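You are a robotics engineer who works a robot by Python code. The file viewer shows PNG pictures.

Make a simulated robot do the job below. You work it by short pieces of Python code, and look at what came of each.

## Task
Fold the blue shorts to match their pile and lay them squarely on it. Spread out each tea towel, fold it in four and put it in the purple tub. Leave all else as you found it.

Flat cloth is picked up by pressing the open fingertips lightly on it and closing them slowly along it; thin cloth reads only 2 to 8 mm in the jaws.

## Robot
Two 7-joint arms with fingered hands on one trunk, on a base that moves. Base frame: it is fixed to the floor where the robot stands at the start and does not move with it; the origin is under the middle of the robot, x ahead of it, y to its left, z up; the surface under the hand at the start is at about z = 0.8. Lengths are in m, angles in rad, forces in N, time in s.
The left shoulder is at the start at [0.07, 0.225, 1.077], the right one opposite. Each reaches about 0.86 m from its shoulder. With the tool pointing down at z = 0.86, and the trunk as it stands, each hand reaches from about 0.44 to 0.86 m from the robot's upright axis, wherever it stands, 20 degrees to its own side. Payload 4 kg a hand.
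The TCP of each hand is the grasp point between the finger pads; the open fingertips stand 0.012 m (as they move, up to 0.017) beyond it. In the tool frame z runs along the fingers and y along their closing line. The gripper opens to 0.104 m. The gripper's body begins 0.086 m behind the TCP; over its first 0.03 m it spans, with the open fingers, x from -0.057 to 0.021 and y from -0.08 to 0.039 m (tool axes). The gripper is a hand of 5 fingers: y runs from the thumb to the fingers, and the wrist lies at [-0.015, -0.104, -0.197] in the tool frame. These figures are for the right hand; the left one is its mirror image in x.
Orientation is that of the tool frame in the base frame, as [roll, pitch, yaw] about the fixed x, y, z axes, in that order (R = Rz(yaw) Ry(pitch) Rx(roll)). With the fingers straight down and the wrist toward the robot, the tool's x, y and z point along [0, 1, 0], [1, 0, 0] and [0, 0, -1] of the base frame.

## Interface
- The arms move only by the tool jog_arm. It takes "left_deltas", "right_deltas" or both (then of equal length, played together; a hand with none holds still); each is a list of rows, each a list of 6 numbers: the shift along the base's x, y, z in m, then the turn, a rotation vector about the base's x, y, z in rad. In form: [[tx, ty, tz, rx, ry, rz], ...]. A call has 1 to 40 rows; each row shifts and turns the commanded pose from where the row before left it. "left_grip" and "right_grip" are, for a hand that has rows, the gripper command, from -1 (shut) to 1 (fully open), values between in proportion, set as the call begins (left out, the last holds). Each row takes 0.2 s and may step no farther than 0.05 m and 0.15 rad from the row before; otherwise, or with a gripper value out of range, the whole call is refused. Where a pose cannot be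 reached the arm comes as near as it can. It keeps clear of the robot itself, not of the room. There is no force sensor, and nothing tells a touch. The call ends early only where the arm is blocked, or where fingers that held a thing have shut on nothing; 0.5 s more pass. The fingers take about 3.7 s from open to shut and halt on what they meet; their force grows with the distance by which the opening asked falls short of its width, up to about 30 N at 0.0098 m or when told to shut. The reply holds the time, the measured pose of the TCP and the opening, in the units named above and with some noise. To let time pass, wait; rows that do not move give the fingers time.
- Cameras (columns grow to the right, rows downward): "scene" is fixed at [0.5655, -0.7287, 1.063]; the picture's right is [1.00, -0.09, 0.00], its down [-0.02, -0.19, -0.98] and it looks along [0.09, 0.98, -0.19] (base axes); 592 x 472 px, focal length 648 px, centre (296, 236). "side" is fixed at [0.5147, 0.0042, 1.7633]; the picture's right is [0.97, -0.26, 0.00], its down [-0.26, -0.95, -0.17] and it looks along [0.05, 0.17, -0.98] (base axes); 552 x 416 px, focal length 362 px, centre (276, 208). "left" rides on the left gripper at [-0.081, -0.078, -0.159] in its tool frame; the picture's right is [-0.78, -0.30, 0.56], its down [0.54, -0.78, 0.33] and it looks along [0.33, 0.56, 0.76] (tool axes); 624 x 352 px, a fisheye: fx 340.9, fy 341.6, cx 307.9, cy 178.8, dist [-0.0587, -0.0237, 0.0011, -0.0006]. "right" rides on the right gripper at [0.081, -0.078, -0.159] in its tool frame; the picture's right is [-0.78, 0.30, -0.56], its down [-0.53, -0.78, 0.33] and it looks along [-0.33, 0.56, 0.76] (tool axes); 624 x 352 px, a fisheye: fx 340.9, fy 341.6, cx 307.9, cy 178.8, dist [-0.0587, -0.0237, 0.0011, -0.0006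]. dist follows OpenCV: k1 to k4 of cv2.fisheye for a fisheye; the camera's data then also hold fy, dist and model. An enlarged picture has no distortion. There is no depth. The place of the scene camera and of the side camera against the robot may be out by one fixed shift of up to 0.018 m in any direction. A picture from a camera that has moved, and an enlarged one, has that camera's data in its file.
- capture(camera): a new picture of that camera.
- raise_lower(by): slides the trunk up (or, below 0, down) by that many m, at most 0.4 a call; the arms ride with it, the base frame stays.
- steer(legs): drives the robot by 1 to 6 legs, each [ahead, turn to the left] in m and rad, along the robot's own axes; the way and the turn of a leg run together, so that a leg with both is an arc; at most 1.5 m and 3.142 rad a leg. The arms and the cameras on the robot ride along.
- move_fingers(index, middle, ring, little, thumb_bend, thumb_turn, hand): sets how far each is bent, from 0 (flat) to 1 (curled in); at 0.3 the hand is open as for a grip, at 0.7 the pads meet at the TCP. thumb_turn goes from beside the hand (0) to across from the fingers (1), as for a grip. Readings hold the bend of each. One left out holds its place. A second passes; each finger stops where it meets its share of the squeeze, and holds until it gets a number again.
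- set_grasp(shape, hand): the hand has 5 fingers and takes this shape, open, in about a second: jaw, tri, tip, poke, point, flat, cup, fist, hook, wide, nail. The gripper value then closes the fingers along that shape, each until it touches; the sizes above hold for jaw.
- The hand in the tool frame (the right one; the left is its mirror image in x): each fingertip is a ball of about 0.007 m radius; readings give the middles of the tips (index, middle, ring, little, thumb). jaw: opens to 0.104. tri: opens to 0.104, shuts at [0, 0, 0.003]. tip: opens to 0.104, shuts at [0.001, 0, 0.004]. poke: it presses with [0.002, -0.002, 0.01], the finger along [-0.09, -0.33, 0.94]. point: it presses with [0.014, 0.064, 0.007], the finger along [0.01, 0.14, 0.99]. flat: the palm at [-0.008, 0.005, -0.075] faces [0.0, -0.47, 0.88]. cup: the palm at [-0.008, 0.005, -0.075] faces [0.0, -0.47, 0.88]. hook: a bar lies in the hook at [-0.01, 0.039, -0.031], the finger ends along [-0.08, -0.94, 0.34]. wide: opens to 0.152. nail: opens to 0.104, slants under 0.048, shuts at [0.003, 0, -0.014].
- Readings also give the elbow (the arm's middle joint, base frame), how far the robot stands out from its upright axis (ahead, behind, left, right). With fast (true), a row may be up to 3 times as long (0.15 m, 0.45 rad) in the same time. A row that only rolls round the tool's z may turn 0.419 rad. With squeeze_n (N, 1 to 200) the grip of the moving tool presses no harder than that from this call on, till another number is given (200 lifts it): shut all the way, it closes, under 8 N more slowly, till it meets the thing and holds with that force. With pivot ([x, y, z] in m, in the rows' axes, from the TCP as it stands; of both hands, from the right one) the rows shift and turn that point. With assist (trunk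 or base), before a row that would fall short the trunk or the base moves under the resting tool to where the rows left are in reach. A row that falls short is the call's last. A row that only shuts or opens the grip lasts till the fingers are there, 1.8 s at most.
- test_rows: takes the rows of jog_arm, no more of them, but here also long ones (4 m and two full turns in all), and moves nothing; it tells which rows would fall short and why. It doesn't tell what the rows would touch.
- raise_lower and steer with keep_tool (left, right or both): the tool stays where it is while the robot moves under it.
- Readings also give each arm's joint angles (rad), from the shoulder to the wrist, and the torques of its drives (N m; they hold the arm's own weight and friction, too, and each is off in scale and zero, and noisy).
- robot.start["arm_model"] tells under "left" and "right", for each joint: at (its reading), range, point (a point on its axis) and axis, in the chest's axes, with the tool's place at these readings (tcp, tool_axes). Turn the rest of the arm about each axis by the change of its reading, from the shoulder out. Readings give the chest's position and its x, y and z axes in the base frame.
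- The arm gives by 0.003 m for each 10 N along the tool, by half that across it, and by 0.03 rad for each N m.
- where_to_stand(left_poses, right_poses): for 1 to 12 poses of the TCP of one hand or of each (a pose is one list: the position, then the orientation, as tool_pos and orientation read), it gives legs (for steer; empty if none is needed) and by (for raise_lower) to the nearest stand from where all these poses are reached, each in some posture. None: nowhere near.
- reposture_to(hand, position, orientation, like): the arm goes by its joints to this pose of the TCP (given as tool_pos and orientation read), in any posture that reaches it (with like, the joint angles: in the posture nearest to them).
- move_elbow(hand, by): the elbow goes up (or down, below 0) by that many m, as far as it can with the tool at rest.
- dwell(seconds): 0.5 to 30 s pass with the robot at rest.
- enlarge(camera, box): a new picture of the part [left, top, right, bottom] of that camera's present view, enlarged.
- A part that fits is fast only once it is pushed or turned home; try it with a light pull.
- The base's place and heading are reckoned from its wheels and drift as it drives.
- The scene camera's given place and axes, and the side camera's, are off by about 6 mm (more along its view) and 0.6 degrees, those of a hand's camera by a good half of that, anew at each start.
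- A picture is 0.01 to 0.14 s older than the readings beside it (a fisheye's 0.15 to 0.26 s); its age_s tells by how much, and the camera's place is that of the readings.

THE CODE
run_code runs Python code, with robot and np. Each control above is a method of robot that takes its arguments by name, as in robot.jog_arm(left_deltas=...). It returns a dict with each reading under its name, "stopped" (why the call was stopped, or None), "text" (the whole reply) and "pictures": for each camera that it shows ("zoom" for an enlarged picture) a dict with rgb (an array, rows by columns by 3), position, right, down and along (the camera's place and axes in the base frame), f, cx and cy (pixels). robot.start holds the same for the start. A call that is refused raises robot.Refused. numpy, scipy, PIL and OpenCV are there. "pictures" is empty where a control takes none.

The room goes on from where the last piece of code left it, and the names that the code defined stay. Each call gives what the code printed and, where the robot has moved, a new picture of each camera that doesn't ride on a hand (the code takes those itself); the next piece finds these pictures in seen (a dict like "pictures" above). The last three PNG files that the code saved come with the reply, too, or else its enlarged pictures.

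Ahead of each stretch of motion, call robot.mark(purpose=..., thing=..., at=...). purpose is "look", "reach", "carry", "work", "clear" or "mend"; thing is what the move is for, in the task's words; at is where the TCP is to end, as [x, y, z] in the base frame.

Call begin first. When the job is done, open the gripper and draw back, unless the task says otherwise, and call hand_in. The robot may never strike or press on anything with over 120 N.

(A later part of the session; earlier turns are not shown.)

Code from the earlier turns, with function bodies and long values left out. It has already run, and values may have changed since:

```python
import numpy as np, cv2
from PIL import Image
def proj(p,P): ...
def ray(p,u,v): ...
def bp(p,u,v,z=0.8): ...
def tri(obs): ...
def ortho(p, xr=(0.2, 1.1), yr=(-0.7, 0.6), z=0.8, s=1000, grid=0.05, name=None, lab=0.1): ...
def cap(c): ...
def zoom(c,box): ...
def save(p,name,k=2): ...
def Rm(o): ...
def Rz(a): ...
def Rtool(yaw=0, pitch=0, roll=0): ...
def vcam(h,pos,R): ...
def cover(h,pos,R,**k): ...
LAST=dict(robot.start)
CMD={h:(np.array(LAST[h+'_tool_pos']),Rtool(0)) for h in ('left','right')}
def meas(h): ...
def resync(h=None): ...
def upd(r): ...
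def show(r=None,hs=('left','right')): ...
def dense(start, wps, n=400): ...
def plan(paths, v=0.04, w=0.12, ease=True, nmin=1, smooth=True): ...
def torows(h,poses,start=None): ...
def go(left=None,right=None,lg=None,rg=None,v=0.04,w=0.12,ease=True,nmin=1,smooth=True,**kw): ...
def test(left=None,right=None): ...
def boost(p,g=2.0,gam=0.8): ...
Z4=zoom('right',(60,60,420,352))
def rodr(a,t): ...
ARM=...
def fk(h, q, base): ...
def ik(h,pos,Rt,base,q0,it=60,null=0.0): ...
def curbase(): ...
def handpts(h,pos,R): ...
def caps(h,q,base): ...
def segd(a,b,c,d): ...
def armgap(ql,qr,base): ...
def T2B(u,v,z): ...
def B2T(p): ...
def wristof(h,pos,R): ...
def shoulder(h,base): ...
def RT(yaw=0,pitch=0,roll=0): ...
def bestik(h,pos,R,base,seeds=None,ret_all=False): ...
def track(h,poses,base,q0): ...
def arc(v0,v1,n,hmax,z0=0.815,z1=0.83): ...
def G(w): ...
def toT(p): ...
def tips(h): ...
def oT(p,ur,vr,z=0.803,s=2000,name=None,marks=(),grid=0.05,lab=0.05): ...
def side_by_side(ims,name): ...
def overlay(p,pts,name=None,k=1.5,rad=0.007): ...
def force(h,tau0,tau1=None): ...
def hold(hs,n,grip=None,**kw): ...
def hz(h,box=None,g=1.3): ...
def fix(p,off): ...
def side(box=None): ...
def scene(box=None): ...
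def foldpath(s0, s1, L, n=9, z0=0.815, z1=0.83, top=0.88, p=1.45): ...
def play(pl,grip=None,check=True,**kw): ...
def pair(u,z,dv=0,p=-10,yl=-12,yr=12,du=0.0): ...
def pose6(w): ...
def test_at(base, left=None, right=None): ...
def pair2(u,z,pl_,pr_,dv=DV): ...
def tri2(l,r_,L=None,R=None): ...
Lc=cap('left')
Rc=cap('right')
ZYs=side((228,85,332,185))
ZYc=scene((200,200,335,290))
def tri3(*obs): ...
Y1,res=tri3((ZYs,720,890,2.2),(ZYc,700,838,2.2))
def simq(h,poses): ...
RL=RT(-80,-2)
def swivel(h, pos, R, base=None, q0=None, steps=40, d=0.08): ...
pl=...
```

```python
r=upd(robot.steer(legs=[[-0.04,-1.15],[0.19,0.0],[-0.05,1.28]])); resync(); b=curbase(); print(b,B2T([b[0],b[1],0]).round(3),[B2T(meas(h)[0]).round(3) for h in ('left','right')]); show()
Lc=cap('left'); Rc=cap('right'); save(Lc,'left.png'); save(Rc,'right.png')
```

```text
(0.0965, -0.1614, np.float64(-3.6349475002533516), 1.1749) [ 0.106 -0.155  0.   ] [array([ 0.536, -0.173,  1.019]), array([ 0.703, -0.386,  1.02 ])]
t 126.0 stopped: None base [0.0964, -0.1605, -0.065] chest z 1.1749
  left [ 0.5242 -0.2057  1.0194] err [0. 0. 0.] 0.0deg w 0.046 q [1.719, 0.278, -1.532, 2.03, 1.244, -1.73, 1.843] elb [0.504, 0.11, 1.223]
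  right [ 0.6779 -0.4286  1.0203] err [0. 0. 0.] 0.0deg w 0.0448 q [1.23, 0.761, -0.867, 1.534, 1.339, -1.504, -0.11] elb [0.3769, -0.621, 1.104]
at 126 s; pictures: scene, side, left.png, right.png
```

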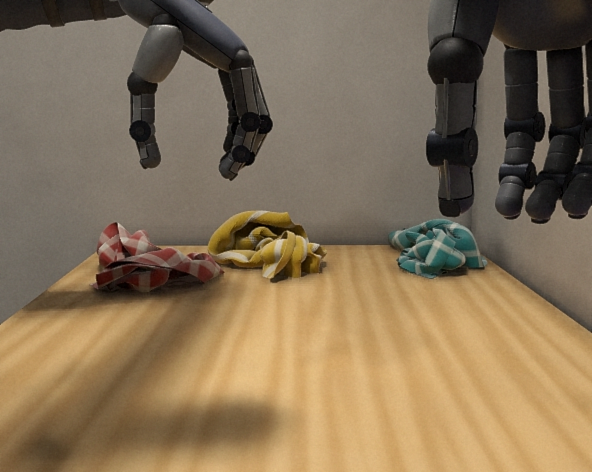

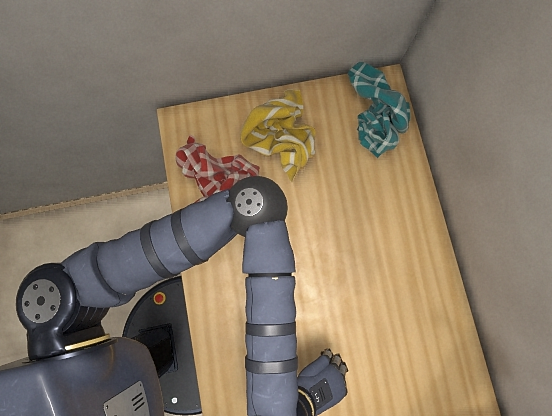

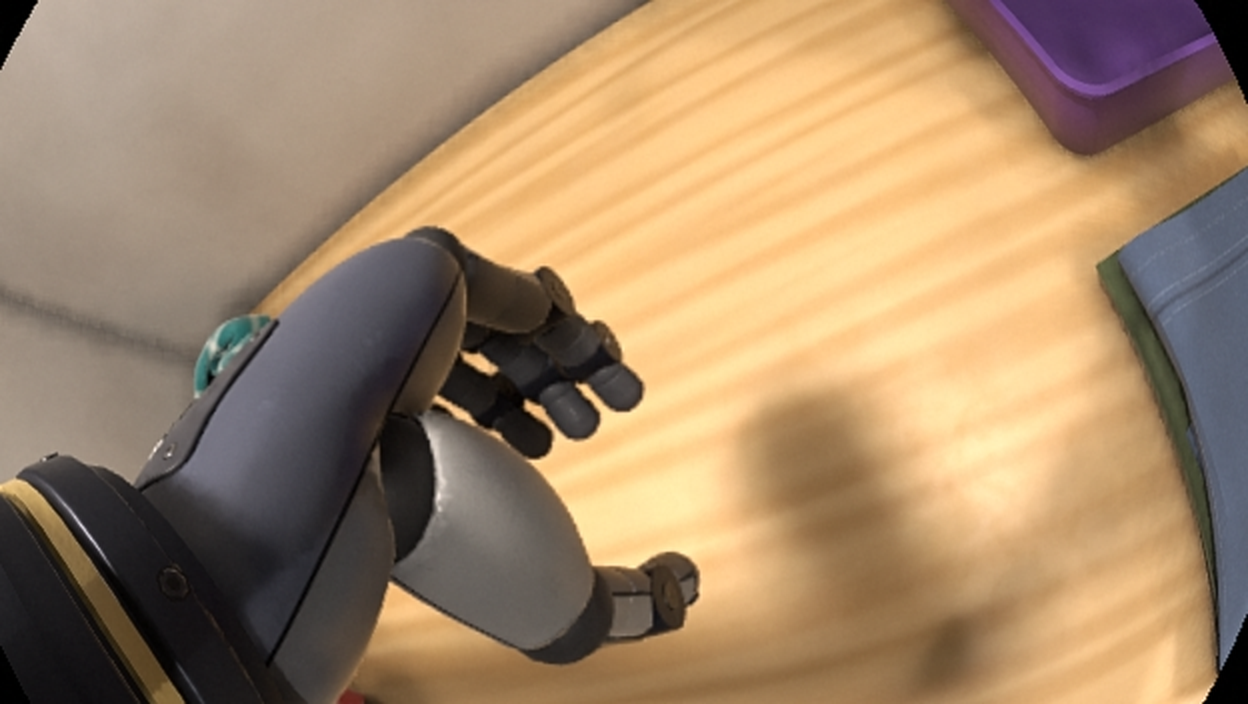

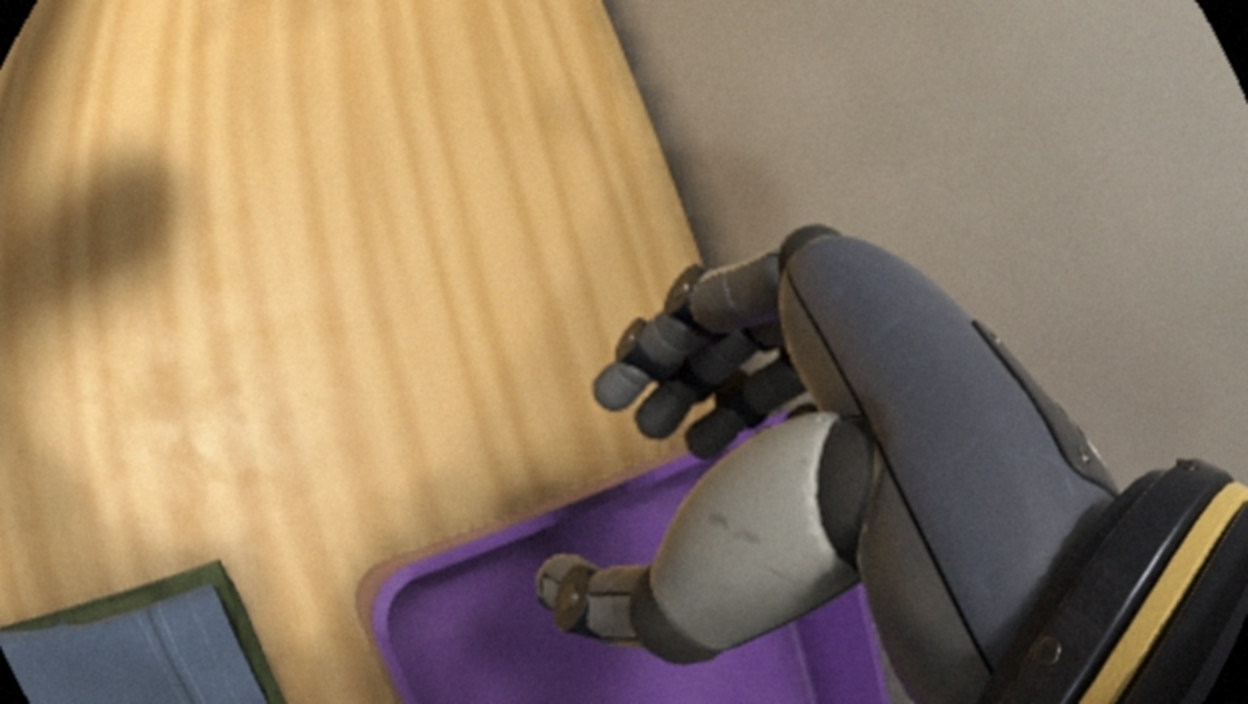

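```python
print('pile farL',tri2((1098,265),(219,560)))
RL=RT(-75,-10)
pl=plan({'left':[(T2B(0.57,0.08,0.98),RT(-50,-8)),(T2B(Y1[0],Y1[1],0.875),RL)]},v=0.045)
print(simq('left',pl['left'])[0][:,1].max())
r=play(pl,{'left':G(0.042)}); show(hs=['left'])
Lc=cap('left'); zl=zoom('left',(250,170,430,350)); save(zl,'z1.png',1.5)
sc=scene((220,190,355,290)); overlay(sc,tips('left'),'z2.png',k=1.8)
```

```text
pile farL (array([ 0.578, -0.383,  0.832]), array([0.0013, 0.0013]))
0.383027252695531
t 129.6 stopped: None base [0.0964, -0.1605, -0.067] chest z 1.1746
  left [0.609  0.2372 0.8748] err [ 0.4  0.9 -0.2] 0.3deg w 0.0428 q [1.312, 1.283, -1.508, 1.459, 1.979, -1.203, -1.257] elb [0.31, 0.362, 1.147]
at 130 s; pictures: scene, side, z1.png, z2.png
```

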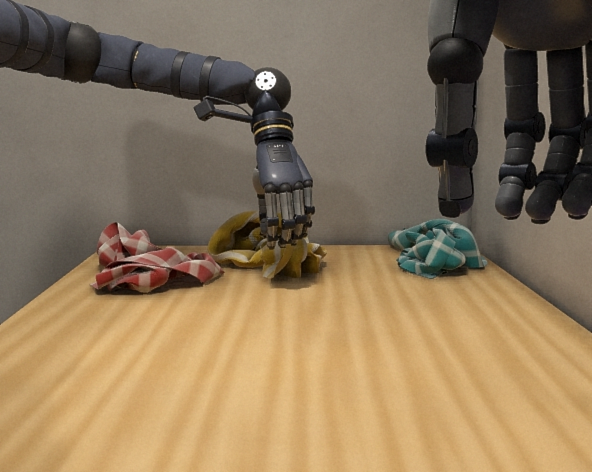

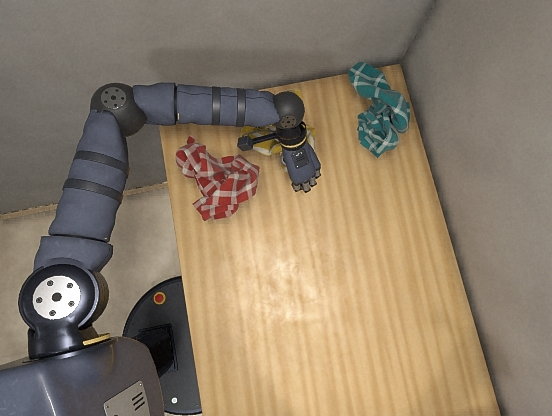

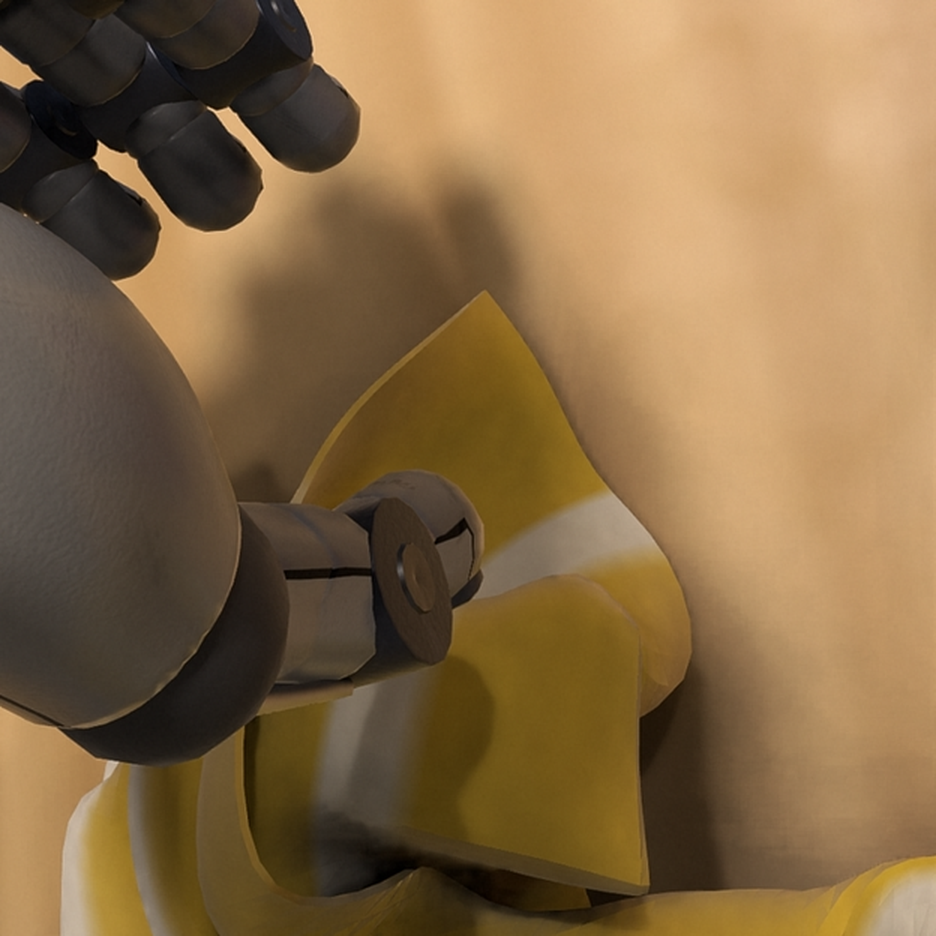

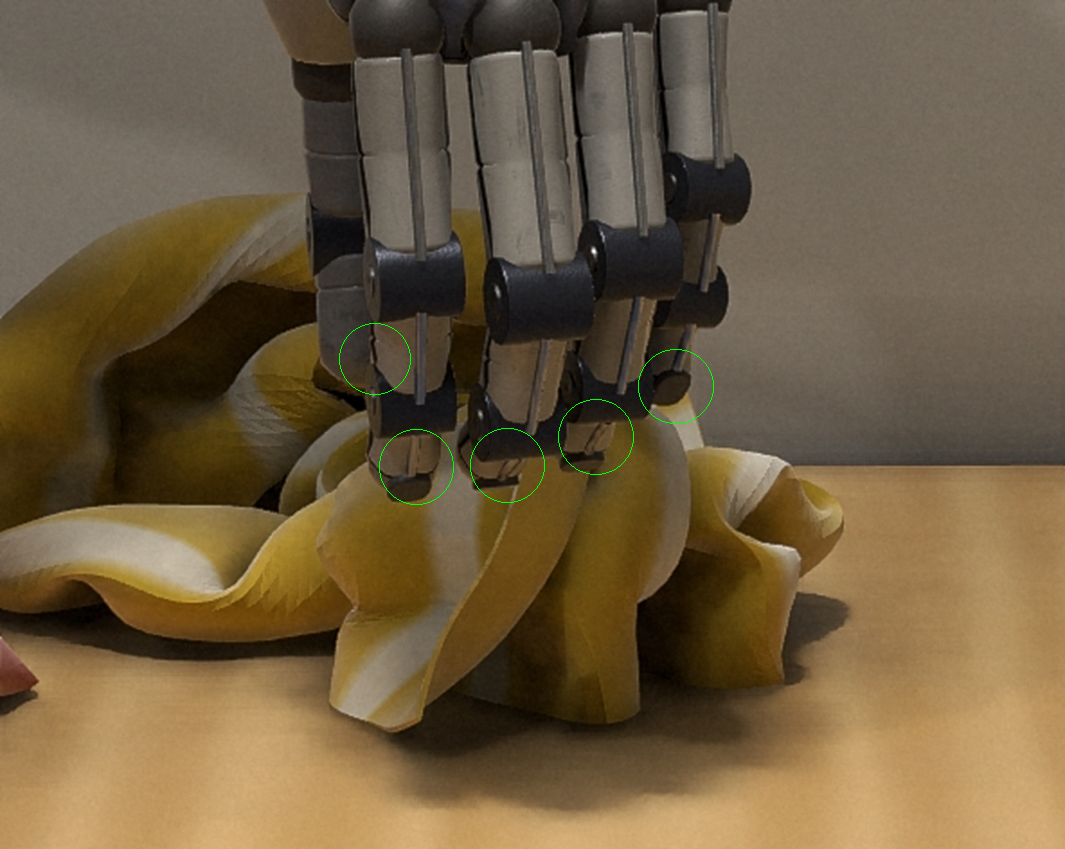

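```python
c=B2T(bp(zl,485/1.5,291/1.5,0.81)); print(c.round(4),tri3((zl,485,291,1.5),(ZYc,700,838,2.2)),'Y3',B2T(bp(zl,648/1.5,890/1.5,0.837)).round(3))
def contact_z(pitch,w,on=0.8):
    # TCP height at which the fingertips (not the thumb) just meet a surface
    return on+0.0135+(w/2+0.007)*np.sin(np.radians(-pitch))
def pinch(spec,w,press=0.0022,hover=None):
    # spec: {hand:(u,v,yaw,pitch,roll)}: come down, then close while sinking with the fingertips
    down={};shut={}
    for h,(u,v,yaw,p,ro) in spec.items():
        R=RT(yaw,p,ro); z0=contact_z(min(p,0),w)-press; z1=contact_z(min(p,0),0)-press-0.0003
        down[h]=[(T2B(u,v,z0+0.02),R),(T2B(u,v,z0),R)]; shut[h]=[(T2B(u,v,z1),R)]
    play(plan(down,v=0.018)); e={h:round(float(meas(h)[0][2]-CMD[h][0][2])*1000,1) for h in spec}
    play(plan(shut,nmin=int(w/0.028/0.2),ease=False),{h:-1 for h in spec},check=False)
    for h in spec:
        t=np.array(LAST[h+'_fingertips']); print(h,'give',e[h],round(float(meas(h)[0][2]-CMD[h][0][2])*1000,1),'thumb-index',round(float(np.linalg.norm(t[0]-t[4])),4),'thumb y',t[4][1],'index y',t[0][1])
g=(c[0]+0.001,c[1]+0.011)
pinch({'left':(*g,-78,-10,0)},0.042)
hz('left',g=1.3).save('z1.png')
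```

```text
[0.5933 0.2663 0.81  ] (array([0.593, 0.266, 0.811]), array([0.0002, 0.0002])) Y3 [0.578 0.35  0.837]
left give 0.3 0.6 thumb-index 0.0127 thumb y -0.0063 index y 0.004
at 136 s; pictures: scene, side, z1.png
```

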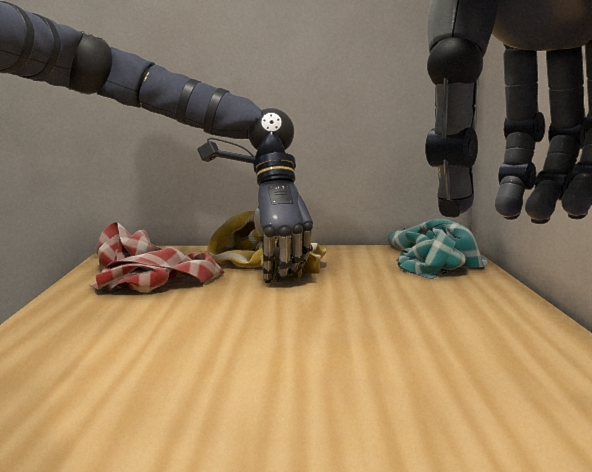

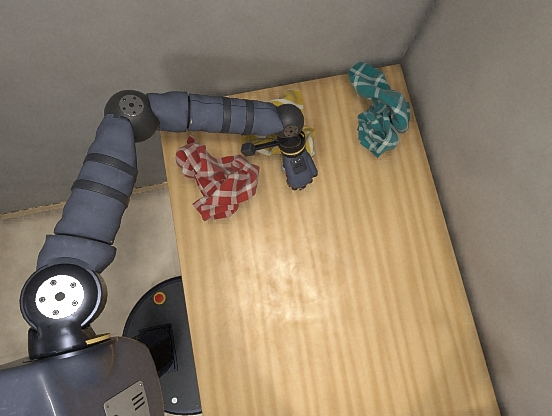

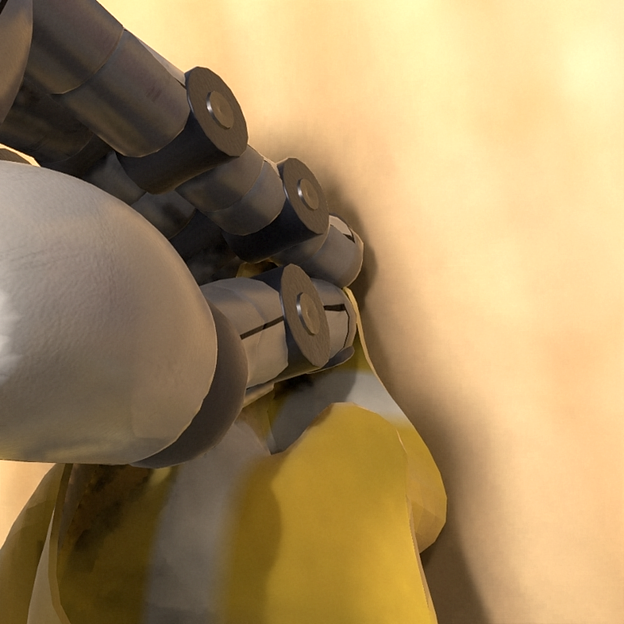

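```python
SIDE_OFF=T2B(-0.013,0.005,0); SCENE_OFF=np.array([-0.004,-0.003,0.0])
robot.mark(purpose='work',thing='yellow tea towel',at=T2B(0.62,0.02,1.35).round(3).tolist())
r=go(left=[(T2B(0.60,0.272,0.87),RT(-76,-8)),(T2B(0.63,0.18,1.06),RT(-62,10))],v=0.03); show(hs=['left'])
print(LAST['left_fingertips']); hz('left',g=1.3).save('z1.png')
```

```text
t 138.3 stopped: None base [0.0964, -0.1605, -0.067] chest z 1.1752
  left [0.64  0.142 1.06 ] err [ 0.2  0.8 -0. ] 0.3deg w 0.0 q [1.531, 1.306, -1.339, 1.614, 2.159, -1.178, -0.833] elb [0.306, 0.365, 1.176]
[[-0.0069, 0.004, 0.0055], [0.0125, 0.0041, 0.0043], [0.0277, -0.0008, -0.0004], [0.0426, 0.0021, -0.0123], [0.0002, -0.0047, 0.0031]]
at 139 s; pictures: scene, side, z1.png
```

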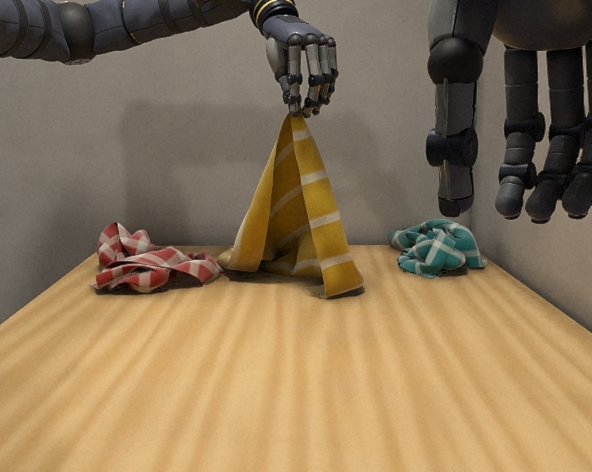

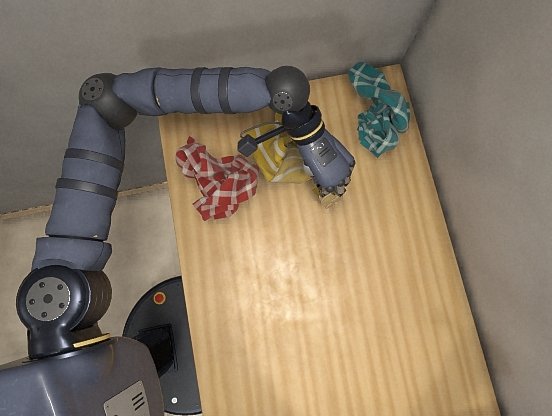

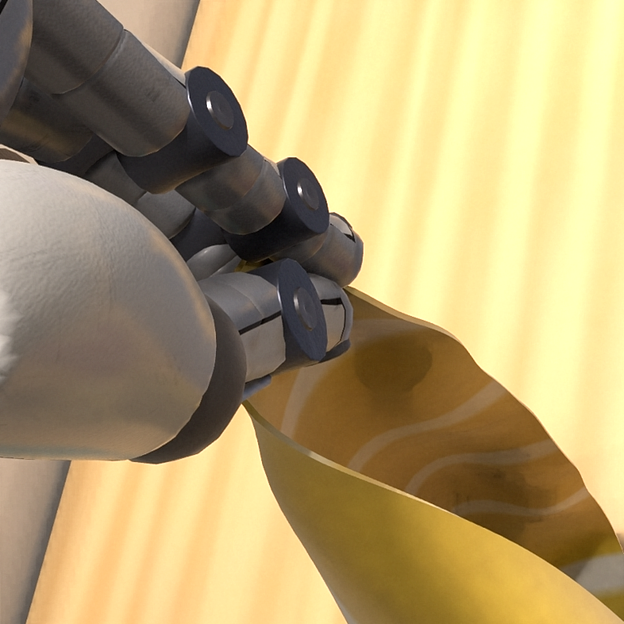

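```python
r=go(left=[(T2B(0.63,0.10,1.22),RT(-52,30)),(T2B(0.62,0.03,1.36),RT(-45,45))],right=[(T2B(0.62,-0.38,1.03),RT(45,5)),(T2B(0.56,-0.36,1.04),RT(55,20))],v=0.035); show()
robot.dwell(seconds=1.0)
Rc=cap('right'); save(Rc,'right.png'); Lc=cap('left'); save(Lc,'left.png')
```

```text
t 141.8 stopped: None base [0.0964, -0.1605, -0.067] chest z 1.1751
  left [ 0.6207 -0.0066  1.3593] err [ 0.   1.3 -0.7] 0.2deg w 0.0 q [1.95, 1.178, -1.185, 1.873, 1.883, -0.782, 0.093] elb [0.3301, 0.348, 1.235]
  right [ 0.5372 -0.393   1.0398] err [ 0.2  0.5 -0.2] 0.4deg w 0.0448 q [0.679, 1.311, -0.52, 2.197, 1.723, -0.862, -0.251] elb [0.204, -0.71, 1.112]
at 144 s; pictures: scene, side, right.png, left.png
```

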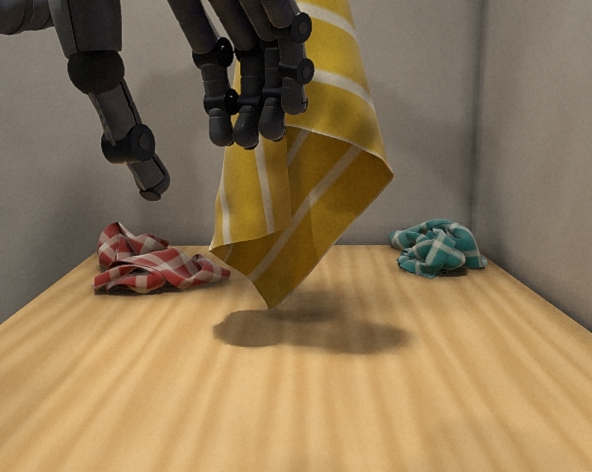

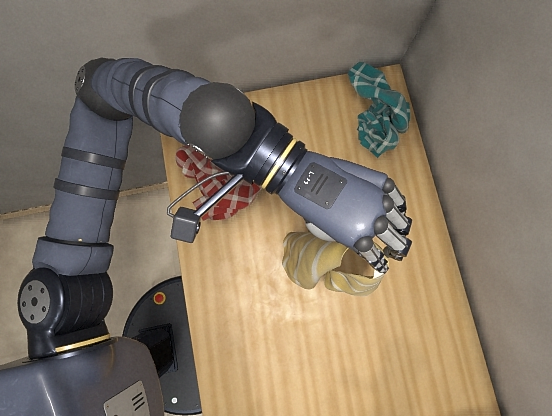

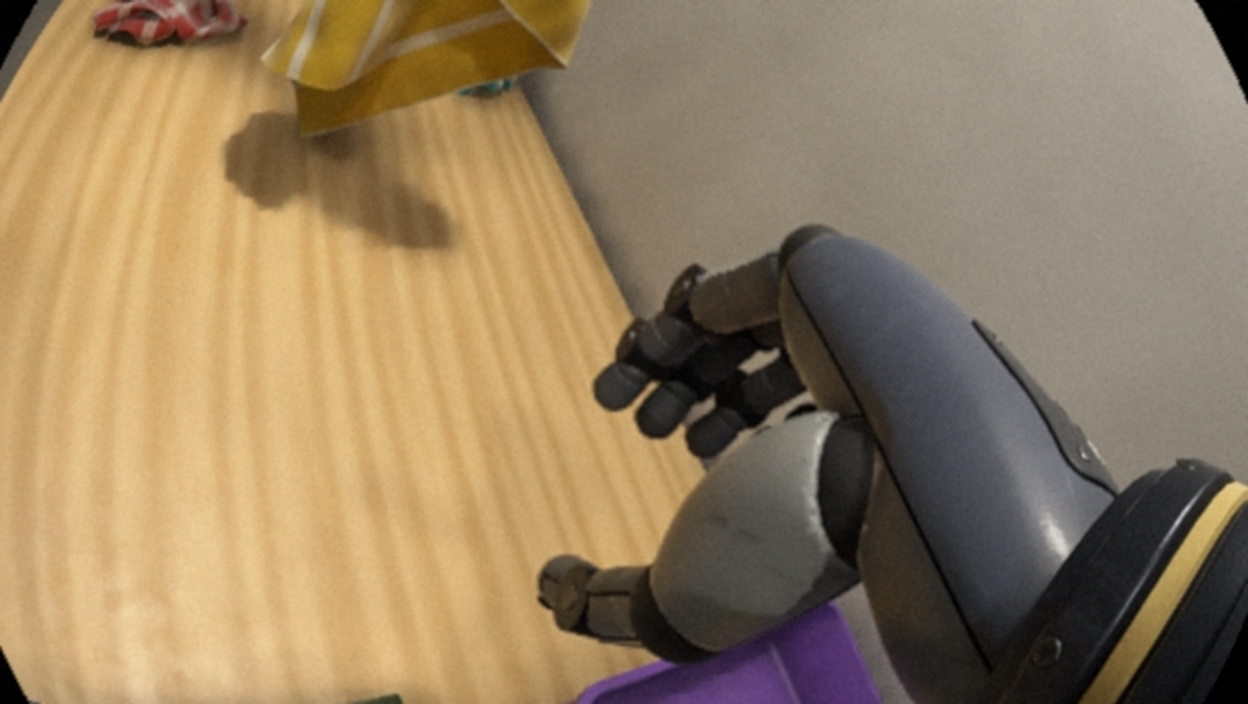

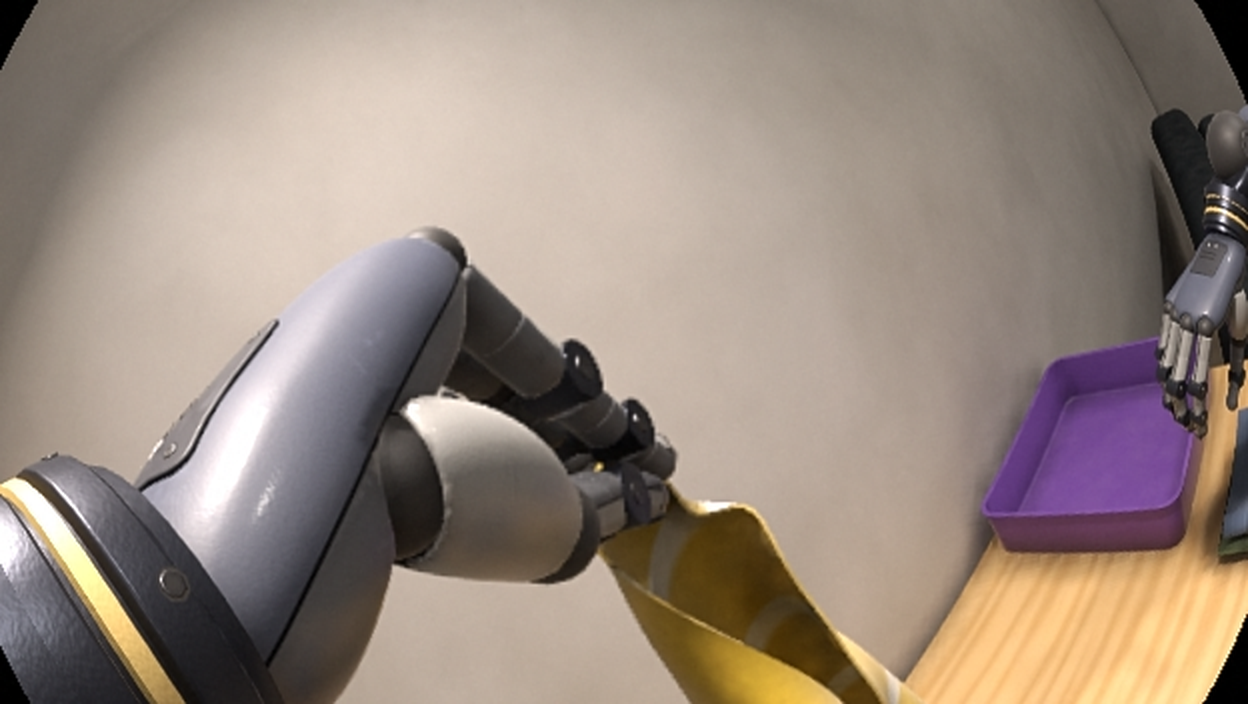

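```python
A=scene((170,0,430,330)); save(boost(A,1.3),'z1.png',2.2)
B=side((265,210,405,310)); save(boost(B,1.2),'z2.png',2)
C=zoom('right',(110,0,320,110)); save(boost(C,1.3),'z3.png',1.6)
```

```text
at 149 s; pictures: z1.png, z2.png, z3.png
```

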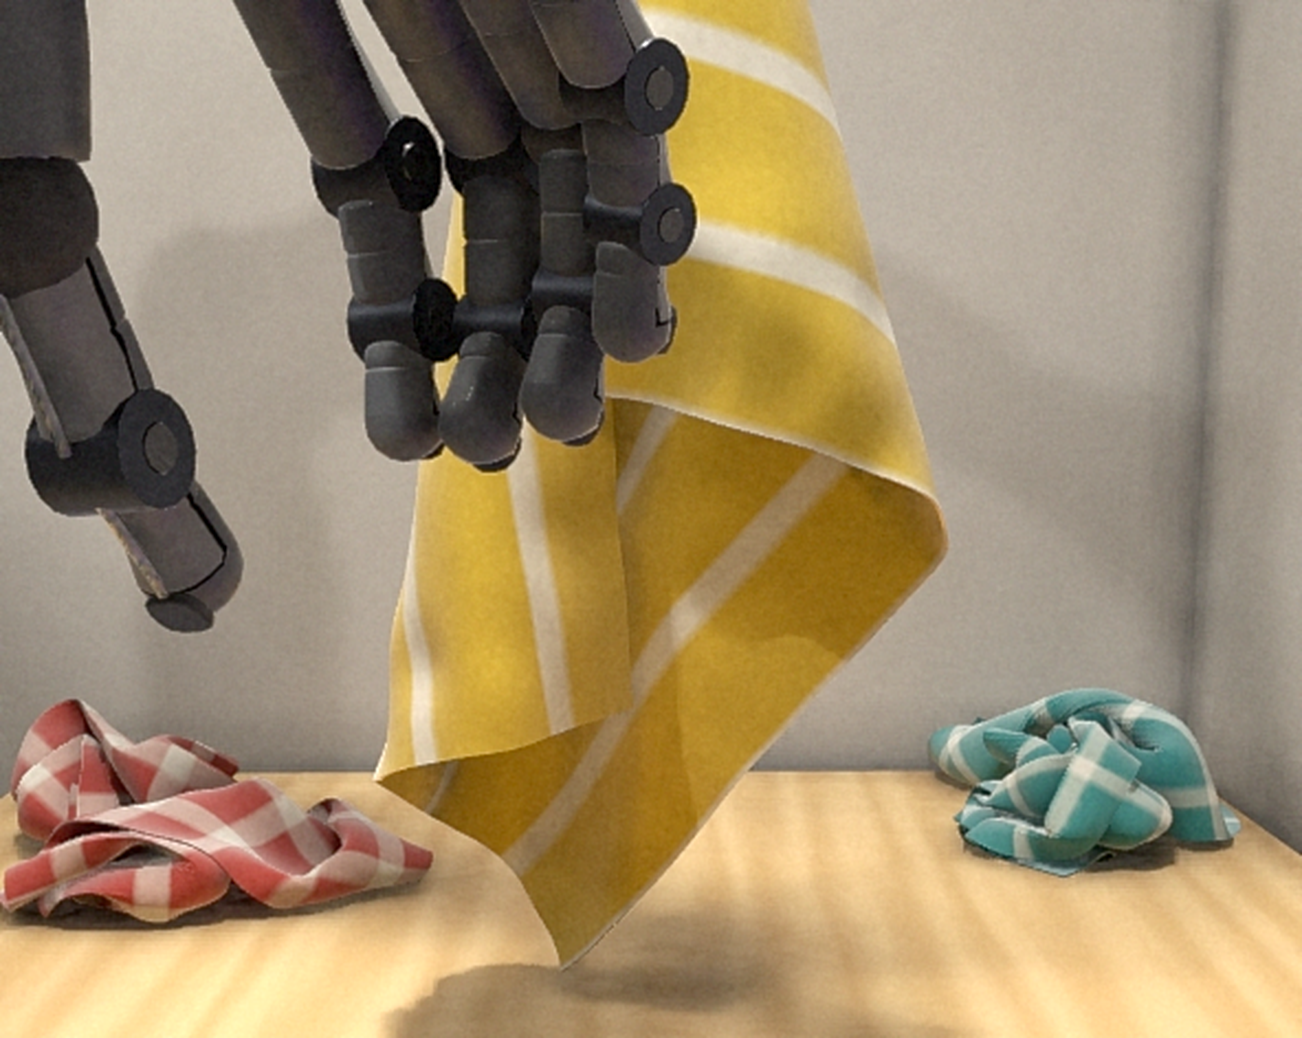

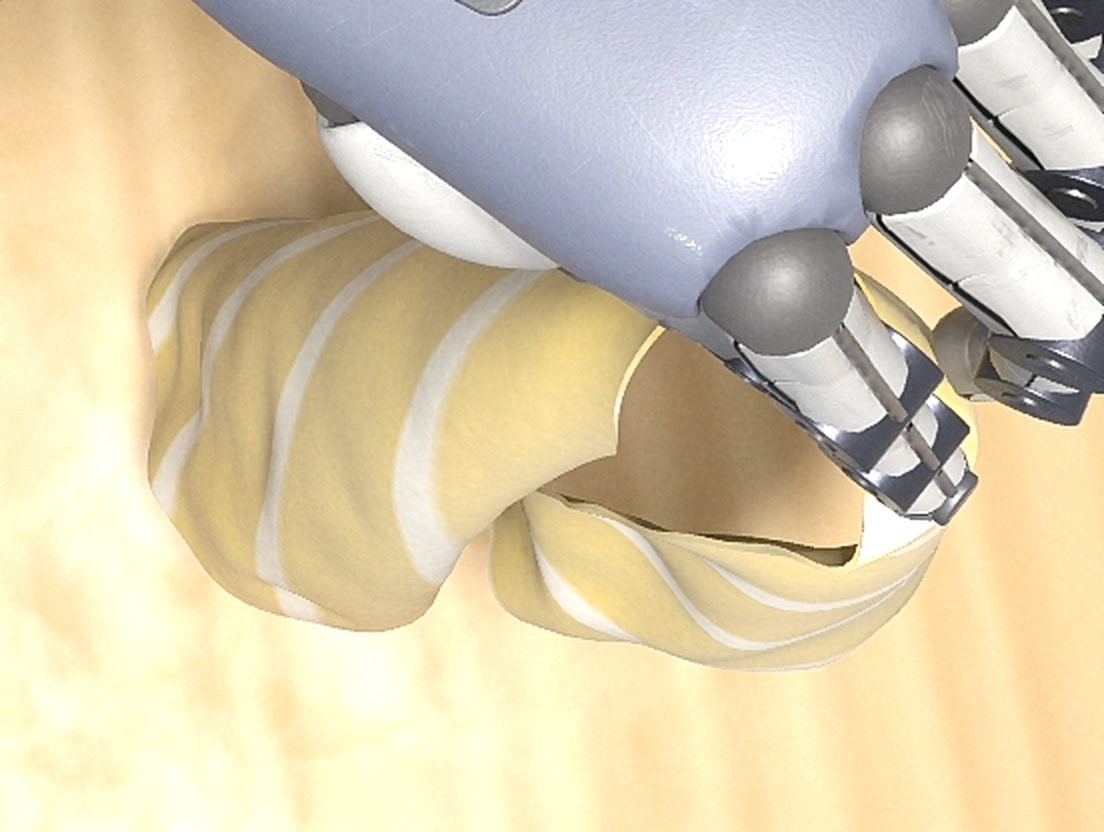

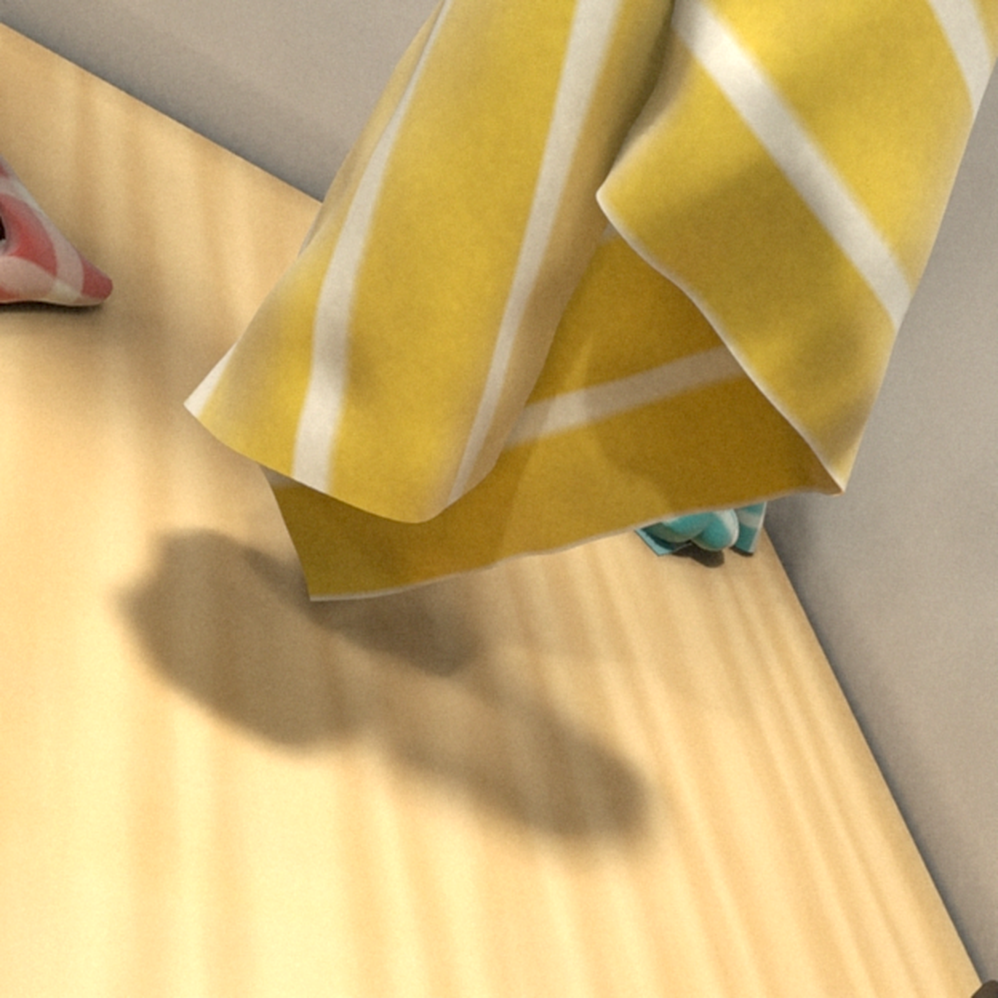

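```python
print('corner',tri3((C,598,197,1.6),(B,492,570,2)))
def ray_plane(p,u,v,k,axis,val):
    q=toT(p); w=ray(q,u/k,v/k); o=q['position']; return o+w*(val-o[axis])/w[axis]
# white edge: match along epipolar lines between the scene and right-hand pictures
def match_curve(p1,pts1,k1,p2,curve2,k2):
    c=np.array(curve2,float); t=np.linspace(0,len(c)-1,200); cc=np.stack([np.interp(t,np.arange(len(c)),c[:,i]) for i in (0,1)],-1); out=[]
    for u,v in pts1:
        best=min(((tri([(p1,u/k1,v/k1),(p2,a/k2,b/k2)]),(a,b)) for a,b in cc),key=lambda x:x[0][1][0]); out.append((B2T(best[0][0]).round(3),best[0][1][0]))
    return out
for o in match_curve(C,[(598,197),(640,255),(690,297),(760,400),(843,490)],1.6,B,[(525,495),(492,560),(500,600),(530,625),(640,645),(760,670),(860,650),(935,550)],2): print(o)
print('bottom',tri3((C,311,600,1.6),(A,565,970,2.2)),'far bend',tri3((C,843,490,1.6),(A,945,535,2.2)),'lobe',tri3((C,185,404,1.6),(A,375,778,2.2)))
print('long corner on v=',[ray_plane(A,630,710,2.2,1,v).round(3) for v in (-0.02,0.02)])
print('scene edge',[ray_plane(A,u,v,2.2,1,-0.015).round(3) for u,v in ((610,398),(700,418),(800,447))], proj(A,T2B(*tri3((C,598,197,1.6),(B,492,570,2))[0]))*2.2)
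```

```text
corner (array([0.593, 0.007, 1.049]), array([0.0021, 0.0021]))
(array([0.594, 0.009, 1.049]), np.float64(0.002))
(array([ 0.603, -0.009,  1.046]), np.float64(0.0001))
(array([ 0.62 , -0.016,  1.045]), np.float64(0.0002))
(array([ 0.651, -0.029,  1.033]), np.float64(0.0002))
(array([ 0.708, -0.016,  1.015]), np.float64(0.0))
bottom (array([0.594, 0.098, 0.812]), array([0.0027, 0.0027])) far bend (array([0.733, 0.019, 0.999]), array([0.0025, 0.0025])) lobe (array([0.522, 0.065, 0.899]), array([0.0037, 0.0037]))
long corner on v= [array([ 0.62 , -0.02 ,  0.942]), array([0.621, 0.02 , 0.935])]
scene edge [array([ 0.614, -0.015,  1.046]), array([ 0.643, -0.015,  1.039]), array([ 0.676, -0.015,  1.03 ])] [548.68561389 386.60489599]
at 149 s; pictures: none, as the robot has not moved
```

```python
DZ=0.09; cor=np.array([0.610,-0.011,1.060+DZ]); RG=RT(65,126)
pre=T2B(*cor)-0.065*RG[:,2]
wl=[(T2B(0.62,0.03,1.36+DZ*0.8),RT(-45,45)),(T2B(0.62,0.03,1.36+DZ),RT(-45,45))]
wr=[(T2B(0.57,-0.20,1.06),RT(60,75)),(pre,RG)]
pl=plan({'left':wl,'right':wr},v=0.04,w=0.13)
el,es=simq('right',pl['right']); print(len(el),el.round(2)[::3],es.max(),B2T(wristof('right',pre,RG)))
robot.mark(purpose='reach',thing='yellow tea towel',at=T2B(*cor).round(3).tolist())
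r=play(pl,{'right':G(0.055)}); show()
C=zoom('right',(200,60,460,320)); save(boost(C,1.3),'z3.png',1.5)
A=scene((190,0,430,240)); overlay(boost(A,1.3),list(tips('right'))+[T2B(*cor)],'z1.png',k=2)
```

```text
16 [[ 0.24 -0.7   1.11]
 [ 0.24 -0.69  1.07]
 [ 0.23 -0.6   0.93]
 [ 0.22 -0.44  0.85]
 [ 0.23 -0.31  0.86]
 [ 0.26 -0.25  0.89]] 0.00019391572446677955 [ 0.55984993 -0.1540402   0.9118625 ]
Traceback (most recent call last):
  File "code60", line 9, in <module>
    r=play(pl,{'right':G(0.055)}); show()
  File "code36", line 10, in play
    if not t.startswith('every row'): raise RuntimeError('not moved: '+t[:700])
                                      ^^^^^^^^^^^^^^^^^^^^^^^^^^^^^^^^^^^^^^^^^
RuntimeError: not moved: right hand would fall short: row 15, 16 (row 15: the arm would meet the robot's body; short by 0.008 m and 0.052 rad; another posture of the arm reaches the last pose; with assist the robot looks for a place from which the rows are in reach)
left fingertips at the last pose, as now bent (base frame): [[0.62, -0.016, 1.449], [0.634, -0.003, 1.45], [0.641, 0.012, 1.449], [0.648, 0.027, 1.459], [0.62, -0.006, 1.445]]
right fingertips at the last pose, as now bent (base frame): [[0.571, -0.104, 1.138], [0.586, -0.111, 1.138], [0.599, -0.123, 1.136], [0.607, -0.139, 1.131], [0.593, -0.076, 1.089]]
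at 150 s; pictures: scene, side
```

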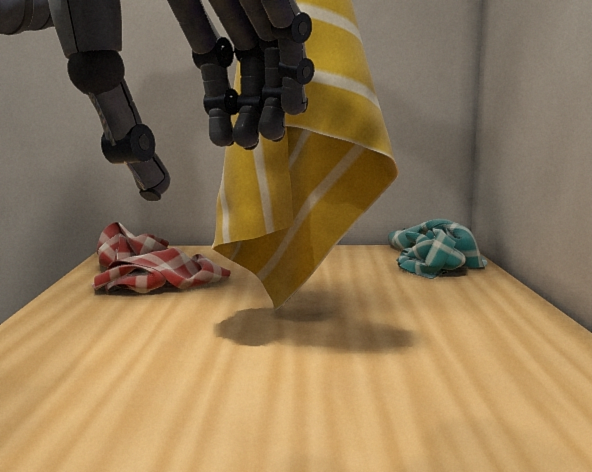

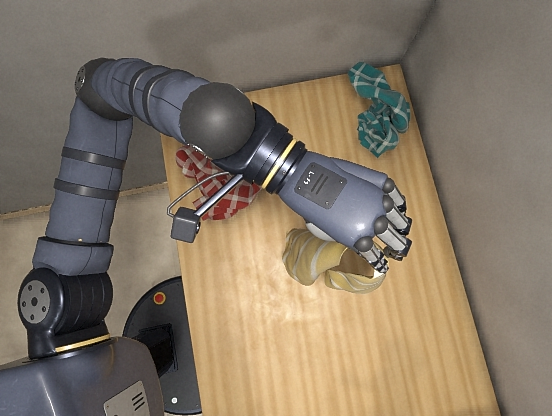

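```python
for (dv,dyaw,DZ) in ((-0.12,-25,0.10),(-0.12,-35,0.10),(-0.18,-30,0.10),(-0.15,-45,0.10),(-0.15,-30,0.14)):
    top=np.array([0.62,0.03+dv,1.36+DZ]); cor=top+Rz(dyaw)@(np.array([0.610,-0.011,1.060])-[0.62,0.03,1.36]); RG=RT(65+dyaw,122)
    pre=T2B(*cor)-0.065*RG[:,2]
    wl=[(T2B(0.62,0.03+dv/2,1.36+DZ*0.6),RT(-45+dyaw/2,45)),(T2B(*top),RT(-45+dyaw,45))]
    wr=[(T2B(0.55,-0.31,1.09),RT(60+dyaw,70)),(pre,RG)]
    pl=plan({'left':wl,'right':wr},v=0.04,w=0.13)
    el,es=simq('right',pl['right']+[(T2B(*cor),RG)]); print(dv,dyaw,DZ,cor.round(3),el.round(2)[[len(el)//2,-2,-1]].tolist(),el[:,2].min().round(3),B2T(wristof('right',pre,RG)).round(2),test(left=wl+[wl[-1]],right=wr+[(T2B(*cor),RG)])[:100])
```

```text
-0.12 -25 0.1 [ 0.594 -0.123  1.16 ] [[0.21, -0.69, 1.07], [0.31, -0.51, 0.9], [0.35, -0.46, 0.91]] 0.902 [ 0.48 -0.24  0.93] every row is in reach
-0.12 -35 0.1 [ 0.588 -0.118  1.16 ] [[0.24, -0.69, 1.08], [0.35, -0.51, 0.92], [0.38, -0.47, 0.93]] 0.922 [ 0.45 -0.21  0.93] right hand would fall short: row 1, 2 (row 1: joint 4 at its end (1 is at the shoulder); short by 0.
-0.18 -30 0.1 [ 0.591 -0.181  1.16 ] [[0.24, -0.7, 1.12], [0.36, -0.58, 0.99], [0.4, -0.55, 0.99]] 0.988 [ 0.46 -0.29  0.93] right hand would fall short: row 1 (row 1: joint 4 at its end (1 is at the shoulder); short by 0.017
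-0.15 -45 0.1 [ 0.584 -0.142  1.16 ] [[0.15, -0.58, 0.91], [0.26, -0.46, 0.87], [0.3, -0.43, 0.87]] 0.865 [ 0.43 -0.21  0.93] right hand would fall short: row 1, 2, 3 (row 1: joint 4 at its end (1 is at the shoulder); short by
-0.15 -30 0.14 [ 0.591 -0.151  1.2  ] [[0.26, -0.7, 1.14], [0.42, -0.56, 1.05], [0.45, -0.53, 1.06]] 1.045 [ 0.46 -0.26  0.97] right hand would fall short: row 1 (row 1: joint 4 at its end (1 is at the shoulder); short by 0.017
at 150 s; pictures: scene, side
```

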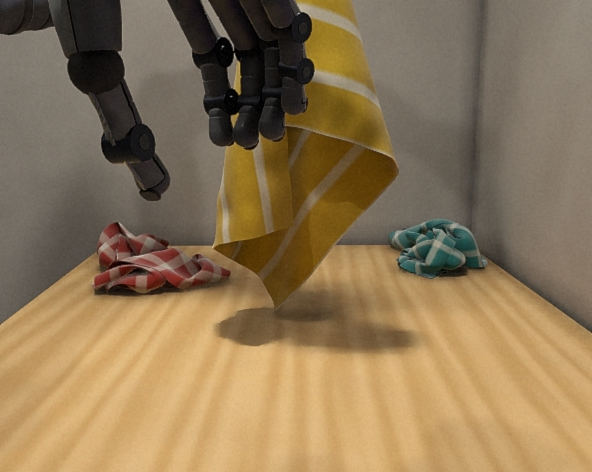

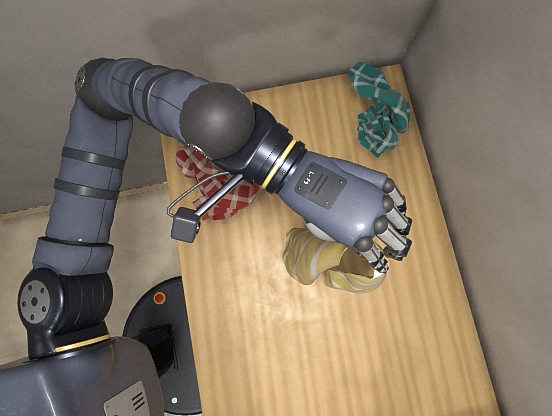

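```python
b=curbase(); b2=(b[0],b[1],b[2],b[3]+0.10); sv=dict(CMD)
for h in CMD: CMD[h]=(CMD[h][0]+[0,0,0.1],CMD[h][1])
cand=[]
for (u,dv,dyaw,DZ) in ((0.68,-0.12,-20,0.14),(0.68,-0.15,-25,0.16),(0.70,-0.15,-25,0.18),(0.68,-0.10,-15,0.18)):
    top=np.array([u,0.03+dv,1.36+DZ]); cor=top+Rz(dyaw)@(np.array([0.610,-0.011,1.060])-[0.62,0.03,1.36]); RG=RT(65+dyaw,122)
    pre=T2B(*cor)-0.065*RG[:,2]
    wl=[(T2B((0.62+u)/2,0.03+dv/2,1.46+(DZ-0.1)/2),RT(-45+dyaw/2,45)),(T2B(*top),RT(-45+dyaw,45))]
    wr=[(T2B(0.62,-0.30,1.16),RT(60+dyaw*0.5,70)),(pre,RG)]
    pl=plan({'left':wl,'right':wr},v=0.04,w=0.13)
    qs,es=track('right',pl['right']+[(T2B(*cor),RG)],b2,LAST['right_joint angles']); el=np.array([B2T(fk('right',q,b2)[2][3]) for q in qs])
    cand.append((wl,wr,cor,RG)); print(u,dv,dyaw,DZ,cor.round(3),el.round(2)[[len(el)//2,-2,-1]].tolist(),el[:,2].min().round(3),qs[-1].round(2),es.max().round(4))
CMD.update(sv)
for wl,wr,cor,RG in cand: print(test_at(b2,wl+[wl[-1]],wr+[(T2B(*cor),RG)])[:150])
```

```text
0.68 -0.12 -20 0.14 [ 0.657 -0.125  1.2  ] [[0.21, -0.5, 0.97], [0.24, -0.27, 0.97], [0.28, -0.25, 0.99]] 0.947 [ 0.28 -0.4  -0.02  1.38  2.51 -1.18 -2.38] 0.0002
0.68 -0.15 -25 0.16 [ 0.654 -0.153  1.22 ] [[0.2, -0.49, 0.97], [0.23, -0.26, 0.97], [0.27, -0.25, 0.99]] 0.946 [ 0.25 -0.4  -0.    1.51  2.49 -1.1  -2.38] 0.0002
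0.7 -0.15 -25 0.18 [ 0.674 -0.153  1.24 ] [[0.21, -0.49, 0.97], [0.25, -0.26, 0.98], [0.29, -0.25, 0.99]] 0.947 [ 0.32 -0.4   0.01  1.48  2.49 -1.06 -2.37] 0.0002
0.68 -0.1 -15 0.18 [ 0.66  -0.107  1.24 ] [[0.22, -0.51, 0.97], [0.26, -0.27, 0.97], [0.3, -0.25, 1.0]] 0.951 [ 0.34 -0.4  -0.08  1.41  2.51 -1.09 -2.3 ] 0.0002
right hand would fall short: row 3 (row 3: the arm would meet the robot's body; short by 0.046 m and 0.0 rad; another posture of the arm reaches the l
right hand would fall short: row 3 (row 3: the arm would meet the robot's body; short by 0.03 m and 0.0 rad; another posture of the arm reaches the la
right hand would fall short: row 3 (row 3: the arm would meet the robot's body; short by 0.039 m and 0.0 rad; another posture of the arm reaches the l
right hand would fall short: row 3 (row 3: the arm would meet the robot's body; short by 0.05 m and 0.0 rad; another posture of the arm reaches the la
at 150 s; pictures: scene, side
```

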